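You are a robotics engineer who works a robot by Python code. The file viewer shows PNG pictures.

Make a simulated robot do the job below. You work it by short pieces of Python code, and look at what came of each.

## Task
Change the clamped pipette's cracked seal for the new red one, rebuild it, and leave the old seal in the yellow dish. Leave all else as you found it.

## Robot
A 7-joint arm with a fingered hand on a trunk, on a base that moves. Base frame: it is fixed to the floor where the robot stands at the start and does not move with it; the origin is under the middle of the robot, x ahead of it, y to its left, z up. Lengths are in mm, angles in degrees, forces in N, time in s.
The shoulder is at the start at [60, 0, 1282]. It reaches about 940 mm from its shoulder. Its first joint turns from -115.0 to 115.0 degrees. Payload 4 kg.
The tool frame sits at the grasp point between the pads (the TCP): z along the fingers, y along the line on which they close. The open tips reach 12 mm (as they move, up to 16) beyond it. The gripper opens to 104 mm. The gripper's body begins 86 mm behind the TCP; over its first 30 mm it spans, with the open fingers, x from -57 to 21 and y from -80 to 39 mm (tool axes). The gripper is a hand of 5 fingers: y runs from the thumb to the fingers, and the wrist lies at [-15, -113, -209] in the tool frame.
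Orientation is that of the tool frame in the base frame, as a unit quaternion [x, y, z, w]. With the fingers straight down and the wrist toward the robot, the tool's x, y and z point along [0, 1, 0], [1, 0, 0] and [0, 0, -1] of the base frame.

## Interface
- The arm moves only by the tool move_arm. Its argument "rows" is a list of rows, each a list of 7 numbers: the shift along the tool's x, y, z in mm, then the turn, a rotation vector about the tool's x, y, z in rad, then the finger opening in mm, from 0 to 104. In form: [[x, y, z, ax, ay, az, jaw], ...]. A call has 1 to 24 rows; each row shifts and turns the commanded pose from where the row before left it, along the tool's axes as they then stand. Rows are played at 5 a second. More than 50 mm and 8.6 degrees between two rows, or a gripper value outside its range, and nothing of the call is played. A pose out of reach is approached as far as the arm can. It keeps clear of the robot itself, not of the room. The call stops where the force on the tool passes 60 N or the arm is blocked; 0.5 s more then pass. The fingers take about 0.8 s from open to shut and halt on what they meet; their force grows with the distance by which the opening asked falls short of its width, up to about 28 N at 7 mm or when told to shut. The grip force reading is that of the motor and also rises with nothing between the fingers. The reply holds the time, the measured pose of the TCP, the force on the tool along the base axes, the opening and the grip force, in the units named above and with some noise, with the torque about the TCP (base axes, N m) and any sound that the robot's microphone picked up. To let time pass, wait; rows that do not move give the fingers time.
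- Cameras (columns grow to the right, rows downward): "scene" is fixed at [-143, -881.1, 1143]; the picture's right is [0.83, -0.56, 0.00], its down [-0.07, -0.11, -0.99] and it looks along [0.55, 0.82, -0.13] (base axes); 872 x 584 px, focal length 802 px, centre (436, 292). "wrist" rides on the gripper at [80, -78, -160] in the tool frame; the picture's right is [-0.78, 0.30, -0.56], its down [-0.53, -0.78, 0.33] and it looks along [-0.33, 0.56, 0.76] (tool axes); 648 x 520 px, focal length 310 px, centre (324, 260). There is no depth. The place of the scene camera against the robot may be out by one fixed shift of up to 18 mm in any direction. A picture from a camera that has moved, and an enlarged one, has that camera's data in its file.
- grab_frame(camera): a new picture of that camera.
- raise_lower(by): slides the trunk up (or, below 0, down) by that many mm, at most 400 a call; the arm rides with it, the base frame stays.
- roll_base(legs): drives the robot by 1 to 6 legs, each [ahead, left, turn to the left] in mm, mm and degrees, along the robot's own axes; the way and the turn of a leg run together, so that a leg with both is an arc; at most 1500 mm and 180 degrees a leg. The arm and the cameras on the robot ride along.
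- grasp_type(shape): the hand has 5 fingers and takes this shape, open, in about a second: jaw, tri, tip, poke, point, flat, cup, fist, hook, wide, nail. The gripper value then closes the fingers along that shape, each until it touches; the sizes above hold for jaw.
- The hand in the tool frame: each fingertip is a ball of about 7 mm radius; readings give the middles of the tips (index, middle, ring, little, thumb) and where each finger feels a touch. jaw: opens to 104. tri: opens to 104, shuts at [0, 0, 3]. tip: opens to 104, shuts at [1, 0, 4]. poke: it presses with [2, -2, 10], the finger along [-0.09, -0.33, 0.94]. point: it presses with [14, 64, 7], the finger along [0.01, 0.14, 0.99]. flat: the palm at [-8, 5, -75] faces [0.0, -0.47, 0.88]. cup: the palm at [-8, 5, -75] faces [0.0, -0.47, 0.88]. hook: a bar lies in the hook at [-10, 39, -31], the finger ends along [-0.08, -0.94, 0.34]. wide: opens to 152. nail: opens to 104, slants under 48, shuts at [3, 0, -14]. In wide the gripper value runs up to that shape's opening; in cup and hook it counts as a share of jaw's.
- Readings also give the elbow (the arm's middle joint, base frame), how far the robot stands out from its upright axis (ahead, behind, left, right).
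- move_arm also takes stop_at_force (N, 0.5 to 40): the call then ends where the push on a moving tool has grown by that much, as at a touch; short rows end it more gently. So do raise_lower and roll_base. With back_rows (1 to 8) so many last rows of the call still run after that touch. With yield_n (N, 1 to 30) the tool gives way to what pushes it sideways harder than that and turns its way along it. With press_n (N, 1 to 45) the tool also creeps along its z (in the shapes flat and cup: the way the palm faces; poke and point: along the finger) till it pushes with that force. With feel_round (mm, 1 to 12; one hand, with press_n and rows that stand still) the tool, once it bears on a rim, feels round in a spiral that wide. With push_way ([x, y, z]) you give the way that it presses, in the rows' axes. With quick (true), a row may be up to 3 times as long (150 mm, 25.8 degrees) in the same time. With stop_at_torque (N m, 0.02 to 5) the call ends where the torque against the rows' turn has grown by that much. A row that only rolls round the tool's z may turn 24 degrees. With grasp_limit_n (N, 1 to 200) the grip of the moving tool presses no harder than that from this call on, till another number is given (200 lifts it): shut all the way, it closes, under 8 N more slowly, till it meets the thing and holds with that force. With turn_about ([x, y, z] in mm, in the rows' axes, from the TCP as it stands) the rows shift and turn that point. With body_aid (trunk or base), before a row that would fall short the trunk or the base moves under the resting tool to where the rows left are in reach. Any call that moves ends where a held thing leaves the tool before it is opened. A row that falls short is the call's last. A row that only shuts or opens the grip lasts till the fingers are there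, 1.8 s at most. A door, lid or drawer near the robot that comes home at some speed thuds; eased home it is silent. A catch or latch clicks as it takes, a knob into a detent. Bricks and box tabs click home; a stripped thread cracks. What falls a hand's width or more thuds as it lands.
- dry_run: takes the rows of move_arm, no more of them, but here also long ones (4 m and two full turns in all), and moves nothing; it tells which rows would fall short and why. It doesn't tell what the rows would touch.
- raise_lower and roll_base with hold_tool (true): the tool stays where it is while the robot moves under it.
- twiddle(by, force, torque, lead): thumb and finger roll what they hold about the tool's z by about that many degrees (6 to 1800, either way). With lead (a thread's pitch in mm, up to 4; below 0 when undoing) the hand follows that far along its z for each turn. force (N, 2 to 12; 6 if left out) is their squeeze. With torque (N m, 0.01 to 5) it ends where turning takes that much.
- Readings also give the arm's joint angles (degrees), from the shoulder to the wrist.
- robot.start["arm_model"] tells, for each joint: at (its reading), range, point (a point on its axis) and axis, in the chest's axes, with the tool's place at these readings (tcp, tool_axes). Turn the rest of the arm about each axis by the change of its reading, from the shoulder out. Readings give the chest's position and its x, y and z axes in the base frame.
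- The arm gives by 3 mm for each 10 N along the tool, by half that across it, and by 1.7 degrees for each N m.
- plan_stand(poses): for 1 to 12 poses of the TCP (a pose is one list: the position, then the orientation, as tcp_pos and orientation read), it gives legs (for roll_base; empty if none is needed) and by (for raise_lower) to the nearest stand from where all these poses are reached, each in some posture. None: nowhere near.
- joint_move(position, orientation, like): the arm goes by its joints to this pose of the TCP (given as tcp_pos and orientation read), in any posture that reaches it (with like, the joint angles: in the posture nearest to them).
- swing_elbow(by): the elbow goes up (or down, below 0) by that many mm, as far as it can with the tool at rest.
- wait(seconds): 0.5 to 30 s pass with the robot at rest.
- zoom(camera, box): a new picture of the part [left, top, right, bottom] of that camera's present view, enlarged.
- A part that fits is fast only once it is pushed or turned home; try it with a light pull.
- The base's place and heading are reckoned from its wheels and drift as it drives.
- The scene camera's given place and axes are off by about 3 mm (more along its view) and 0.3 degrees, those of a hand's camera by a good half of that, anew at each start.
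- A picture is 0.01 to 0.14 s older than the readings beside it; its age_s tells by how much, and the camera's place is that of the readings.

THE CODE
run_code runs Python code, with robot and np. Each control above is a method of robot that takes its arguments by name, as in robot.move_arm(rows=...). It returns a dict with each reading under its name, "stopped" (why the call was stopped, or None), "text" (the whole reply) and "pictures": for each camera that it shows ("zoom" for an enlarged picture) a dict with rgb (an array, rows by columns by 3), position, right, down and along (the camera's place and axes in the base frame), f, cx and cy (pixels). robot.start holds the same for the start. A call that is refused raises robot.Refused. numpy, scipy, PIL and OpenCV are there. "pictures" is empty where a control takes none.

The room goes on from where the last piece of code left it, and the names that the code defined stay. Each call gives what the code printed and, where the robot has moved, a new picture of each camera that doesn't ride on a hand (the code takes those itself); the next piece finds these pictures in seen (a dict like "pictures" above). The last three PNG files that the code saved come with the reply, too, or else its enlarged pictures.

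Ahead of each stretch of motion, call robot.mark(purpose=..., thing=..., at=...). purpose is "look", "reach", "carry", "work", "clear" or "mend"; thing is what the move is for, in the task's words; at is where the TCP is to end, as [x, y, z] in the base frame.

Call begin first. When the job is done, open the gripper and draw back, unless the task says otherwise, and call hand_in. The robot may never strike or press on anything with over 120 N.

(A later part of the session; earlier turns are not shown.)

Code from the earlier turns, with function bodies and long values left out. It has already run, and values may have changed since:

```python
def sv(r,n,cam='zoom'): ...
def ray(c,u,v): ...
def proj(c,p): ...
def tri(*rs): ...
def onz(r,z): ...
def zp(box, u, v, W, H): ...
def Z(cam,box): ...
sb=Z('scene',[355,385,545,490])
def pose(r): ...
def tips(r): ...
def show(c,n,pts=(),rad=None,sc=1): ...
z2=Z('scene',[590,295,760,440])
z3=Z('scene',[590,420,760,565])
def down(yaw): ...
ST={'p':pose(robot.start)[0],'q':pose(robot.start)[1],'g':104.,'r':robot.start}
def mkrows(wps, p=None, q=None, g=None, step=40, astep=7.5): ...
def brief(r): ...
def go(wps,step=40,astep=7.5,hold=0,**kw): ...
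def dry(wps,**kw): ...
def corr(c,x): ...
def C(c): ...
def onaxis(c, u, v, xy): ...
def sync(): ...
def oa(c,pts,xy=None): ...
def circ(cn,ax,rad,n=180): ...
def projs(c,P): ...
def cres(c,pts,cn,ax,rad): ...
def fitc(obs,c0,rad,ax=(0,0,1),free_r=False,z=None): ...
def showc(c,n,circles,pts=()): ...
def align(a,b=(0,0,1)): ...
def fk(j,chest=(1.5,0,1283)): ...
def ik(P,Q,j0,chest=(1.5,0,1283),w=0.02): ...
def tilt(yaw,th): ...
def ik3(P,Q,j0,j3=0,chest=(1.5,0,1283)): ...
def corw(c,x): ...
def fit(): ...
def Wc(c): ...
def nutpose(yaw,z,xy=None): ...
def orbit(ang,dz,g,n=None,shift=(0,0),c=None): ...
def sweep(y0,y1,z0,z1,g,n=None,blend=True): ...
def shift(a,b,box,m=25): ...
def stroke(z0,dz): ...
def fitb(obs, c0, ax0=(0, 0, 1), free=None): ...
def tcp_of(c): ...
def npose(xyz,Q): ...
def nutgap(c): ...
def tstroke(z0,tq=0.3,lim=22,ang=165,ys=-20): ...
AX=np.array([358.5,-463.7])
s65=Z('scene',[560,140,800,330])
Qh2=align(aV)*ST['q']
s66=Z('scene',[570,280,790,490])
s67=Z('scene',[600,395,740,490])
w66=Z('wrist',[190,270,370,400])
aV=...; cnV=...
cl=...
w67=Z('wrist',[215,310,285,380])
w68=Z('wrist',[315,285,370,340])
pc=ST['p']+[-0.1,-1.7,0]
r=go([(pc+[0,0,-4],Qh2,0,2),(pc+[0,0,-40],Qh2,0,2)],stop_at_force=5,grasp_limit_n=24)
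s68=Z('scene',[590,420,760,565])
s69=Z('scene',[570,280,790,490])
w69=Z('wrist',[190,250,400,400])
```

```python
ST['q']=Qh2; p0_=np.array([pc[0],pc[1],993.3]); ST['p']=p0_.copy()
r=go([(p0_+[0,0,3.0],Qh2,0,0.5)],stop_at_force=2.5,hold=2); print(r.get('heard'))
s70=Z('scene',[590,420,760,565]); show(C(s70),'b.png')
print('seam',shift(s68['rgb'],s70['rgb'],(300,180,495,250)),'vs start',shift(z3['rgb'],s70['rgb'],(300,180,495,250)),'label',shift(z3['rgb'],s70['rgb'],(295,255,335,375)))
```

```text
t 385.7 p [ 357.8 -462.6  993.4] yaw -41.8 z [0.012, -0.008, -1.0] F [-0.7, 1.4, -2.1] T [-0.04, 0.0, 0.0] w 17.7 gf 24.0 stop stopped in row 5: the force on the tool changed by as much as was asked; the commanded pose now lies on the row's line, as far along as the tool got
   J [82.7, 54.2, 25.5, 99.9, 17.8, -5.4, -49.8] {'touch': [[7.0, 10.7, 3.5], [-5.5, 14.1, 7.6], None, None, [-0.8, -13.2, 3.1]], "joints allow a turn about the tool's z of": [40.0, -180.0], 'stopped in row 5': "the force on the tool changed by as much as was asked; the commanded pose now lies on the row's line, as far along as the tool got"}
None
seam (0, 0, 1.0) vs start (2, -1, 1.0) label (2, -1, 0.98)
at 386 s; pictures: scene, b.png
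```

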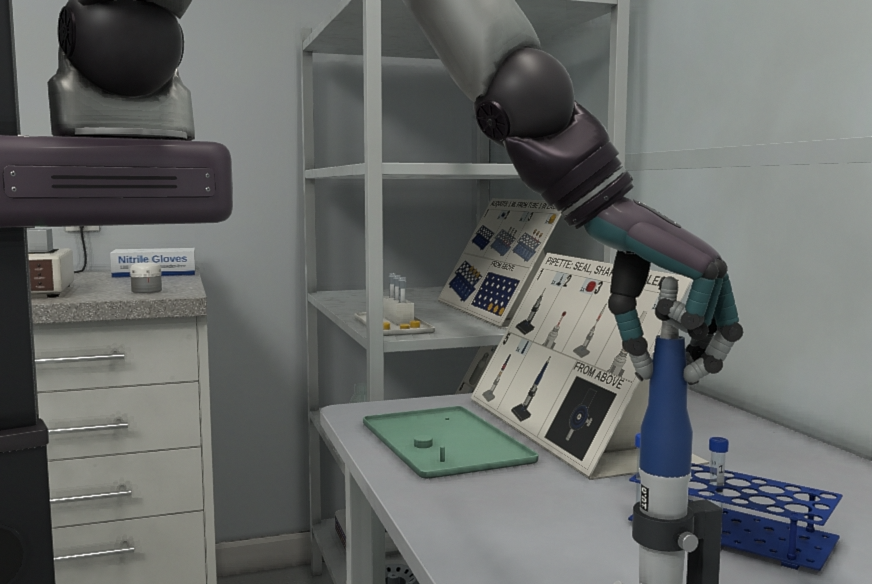

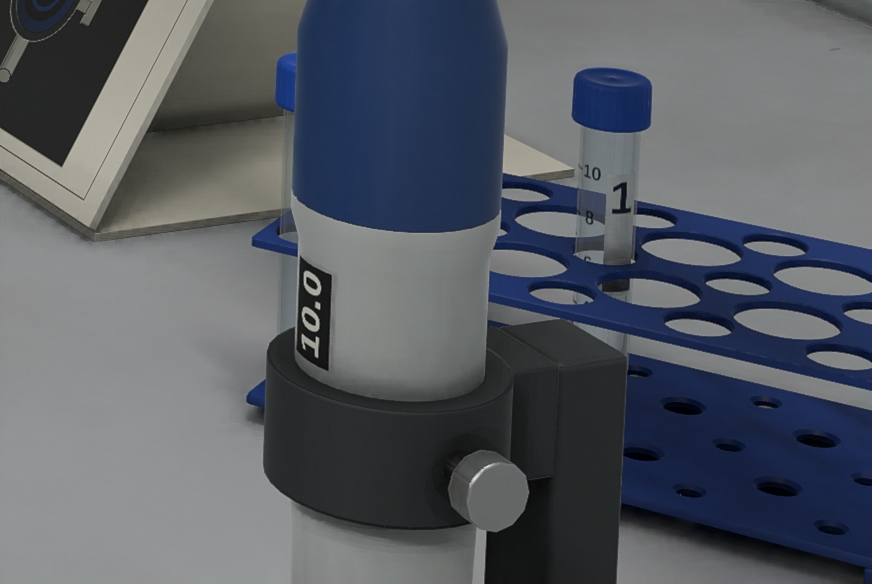

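```python
robot.mark(purpose='clear',thing='rebuilt pipette',at=[230,-430,1130])
ST['q']=Qh2; ST['p']=np.array([pc[0],pc[1],993.6])
r=go([(ST['p'],Qh2,48)])
r=go([(ST['p']+[0,0,85],Qh2,56,29),([230,-430,1130],down(-42),100)],hold=1)
Wf=robot.grab_frame(camera='wrist')['pictures']['wrist']; show(Wf,'a.png',sc=1.5)
u,v=proj(Wf,[305,-665,760]); print(u,v)
wf=Z('wrist',[int(u-40),int(v-32),int(u+40),int(v+32)]); show(wf,'b.png')
sf=Z('scene',[590,295,760,440]); sg=Z('scene',[355,385,545,490])
print('tip',shift(z2['rgb'],sf['rgb'],(380,25,460,80)),'sleeve top',shift(z2['rgb'],sf['rgb'],(350,150,480,200)),'tray',shift(sb['rgb'],sg['rgb'],(260,400,420,500)),shift(sb['rgb'],sg['rgb'],(760,330,846,430)))
show(sf,'c.png')
```

```text
t 387.2 p [ 358.7 -463.3  994. ] yaw -41.8 z [0.012, -0.008, -1.0] F [0.5, -0.5, -0.7] T [0.02, 0.0, -0.02] w 48.8 gf 0.2 stop None
   J [82.8, 54.2, 25.5, 99.8, 17.8, -5.2, -49.8] {'mean force': [0.01, 0.33, -0.4], "joints allow a turn about the tool's z of": [40.0, -180.0]}
t 389.3 p [ 232.9 -430.5 1129.4] yaw -41.9 z [0.001, 0.003, -1.0] F [0.8, 0.0, -0.3] T [0.02, -0.01, 0.04] w 96.0 gf 0.1 stop None
   J [108.8, 29.0, 36.9, 114.8, 24.2, 12.2, -60.6] {"joints allow a turn about the tool's z of": [30.0, -180.0]}
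299.99238958385786 290.21773032403235
tip (0, 0, 0.97) sleeve top (1, -1, 0.97) tray (0, 0, 1.0) (0, 0, 1.0)
at 389 s; pictures: scene, a.png, b.png, c.png
```

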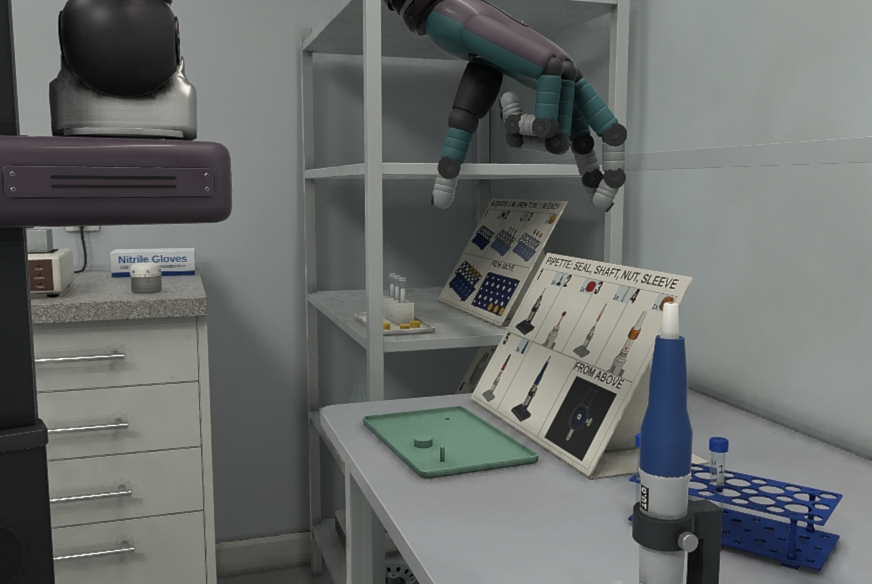

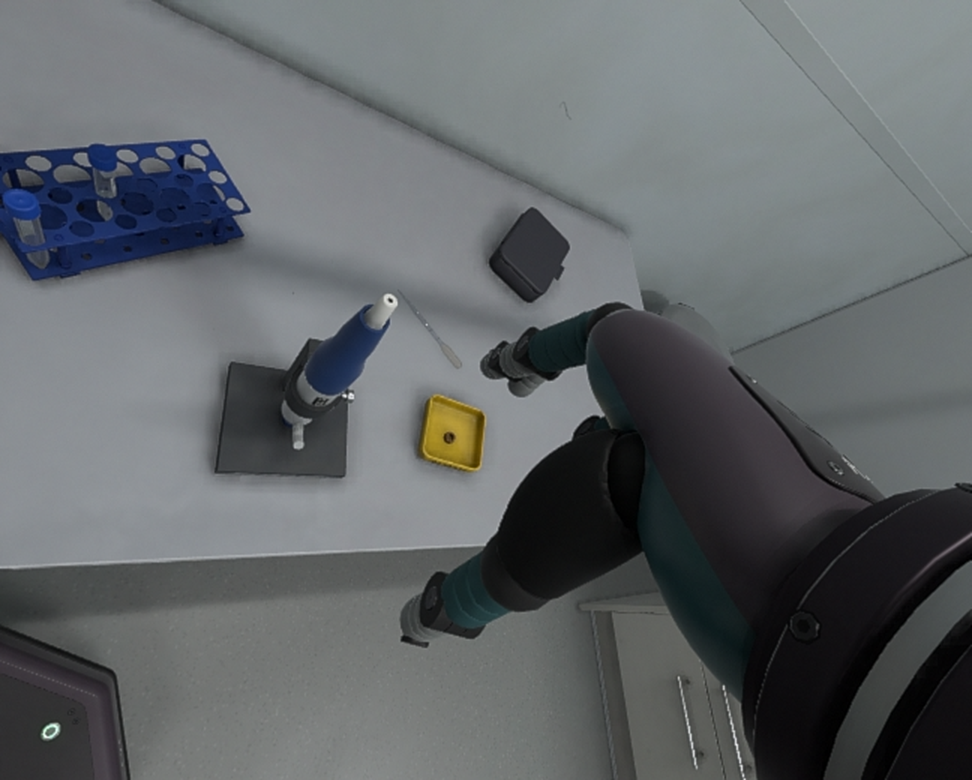

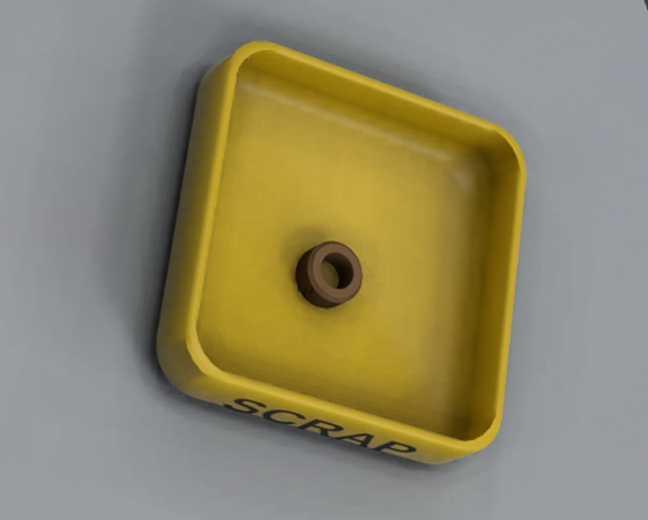

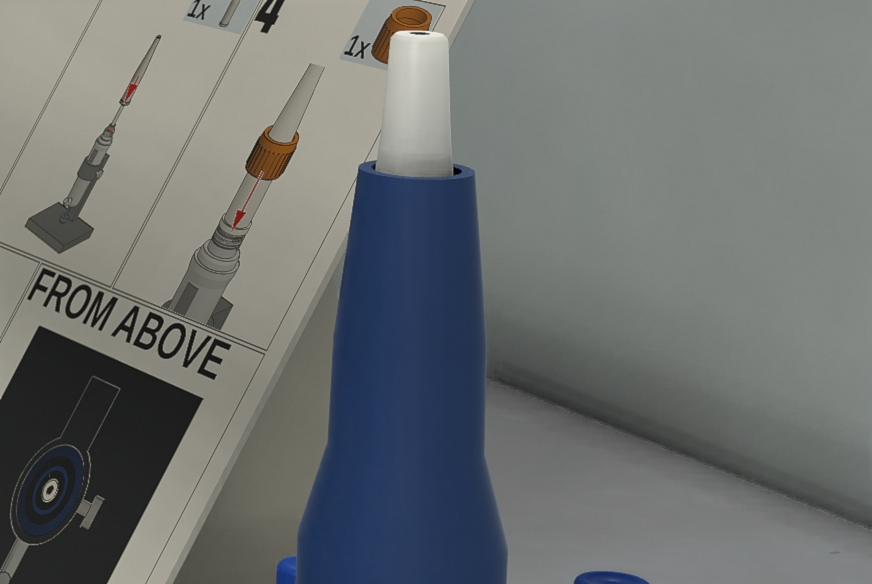

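Request:
hand_in()

```text
Handed in.
```

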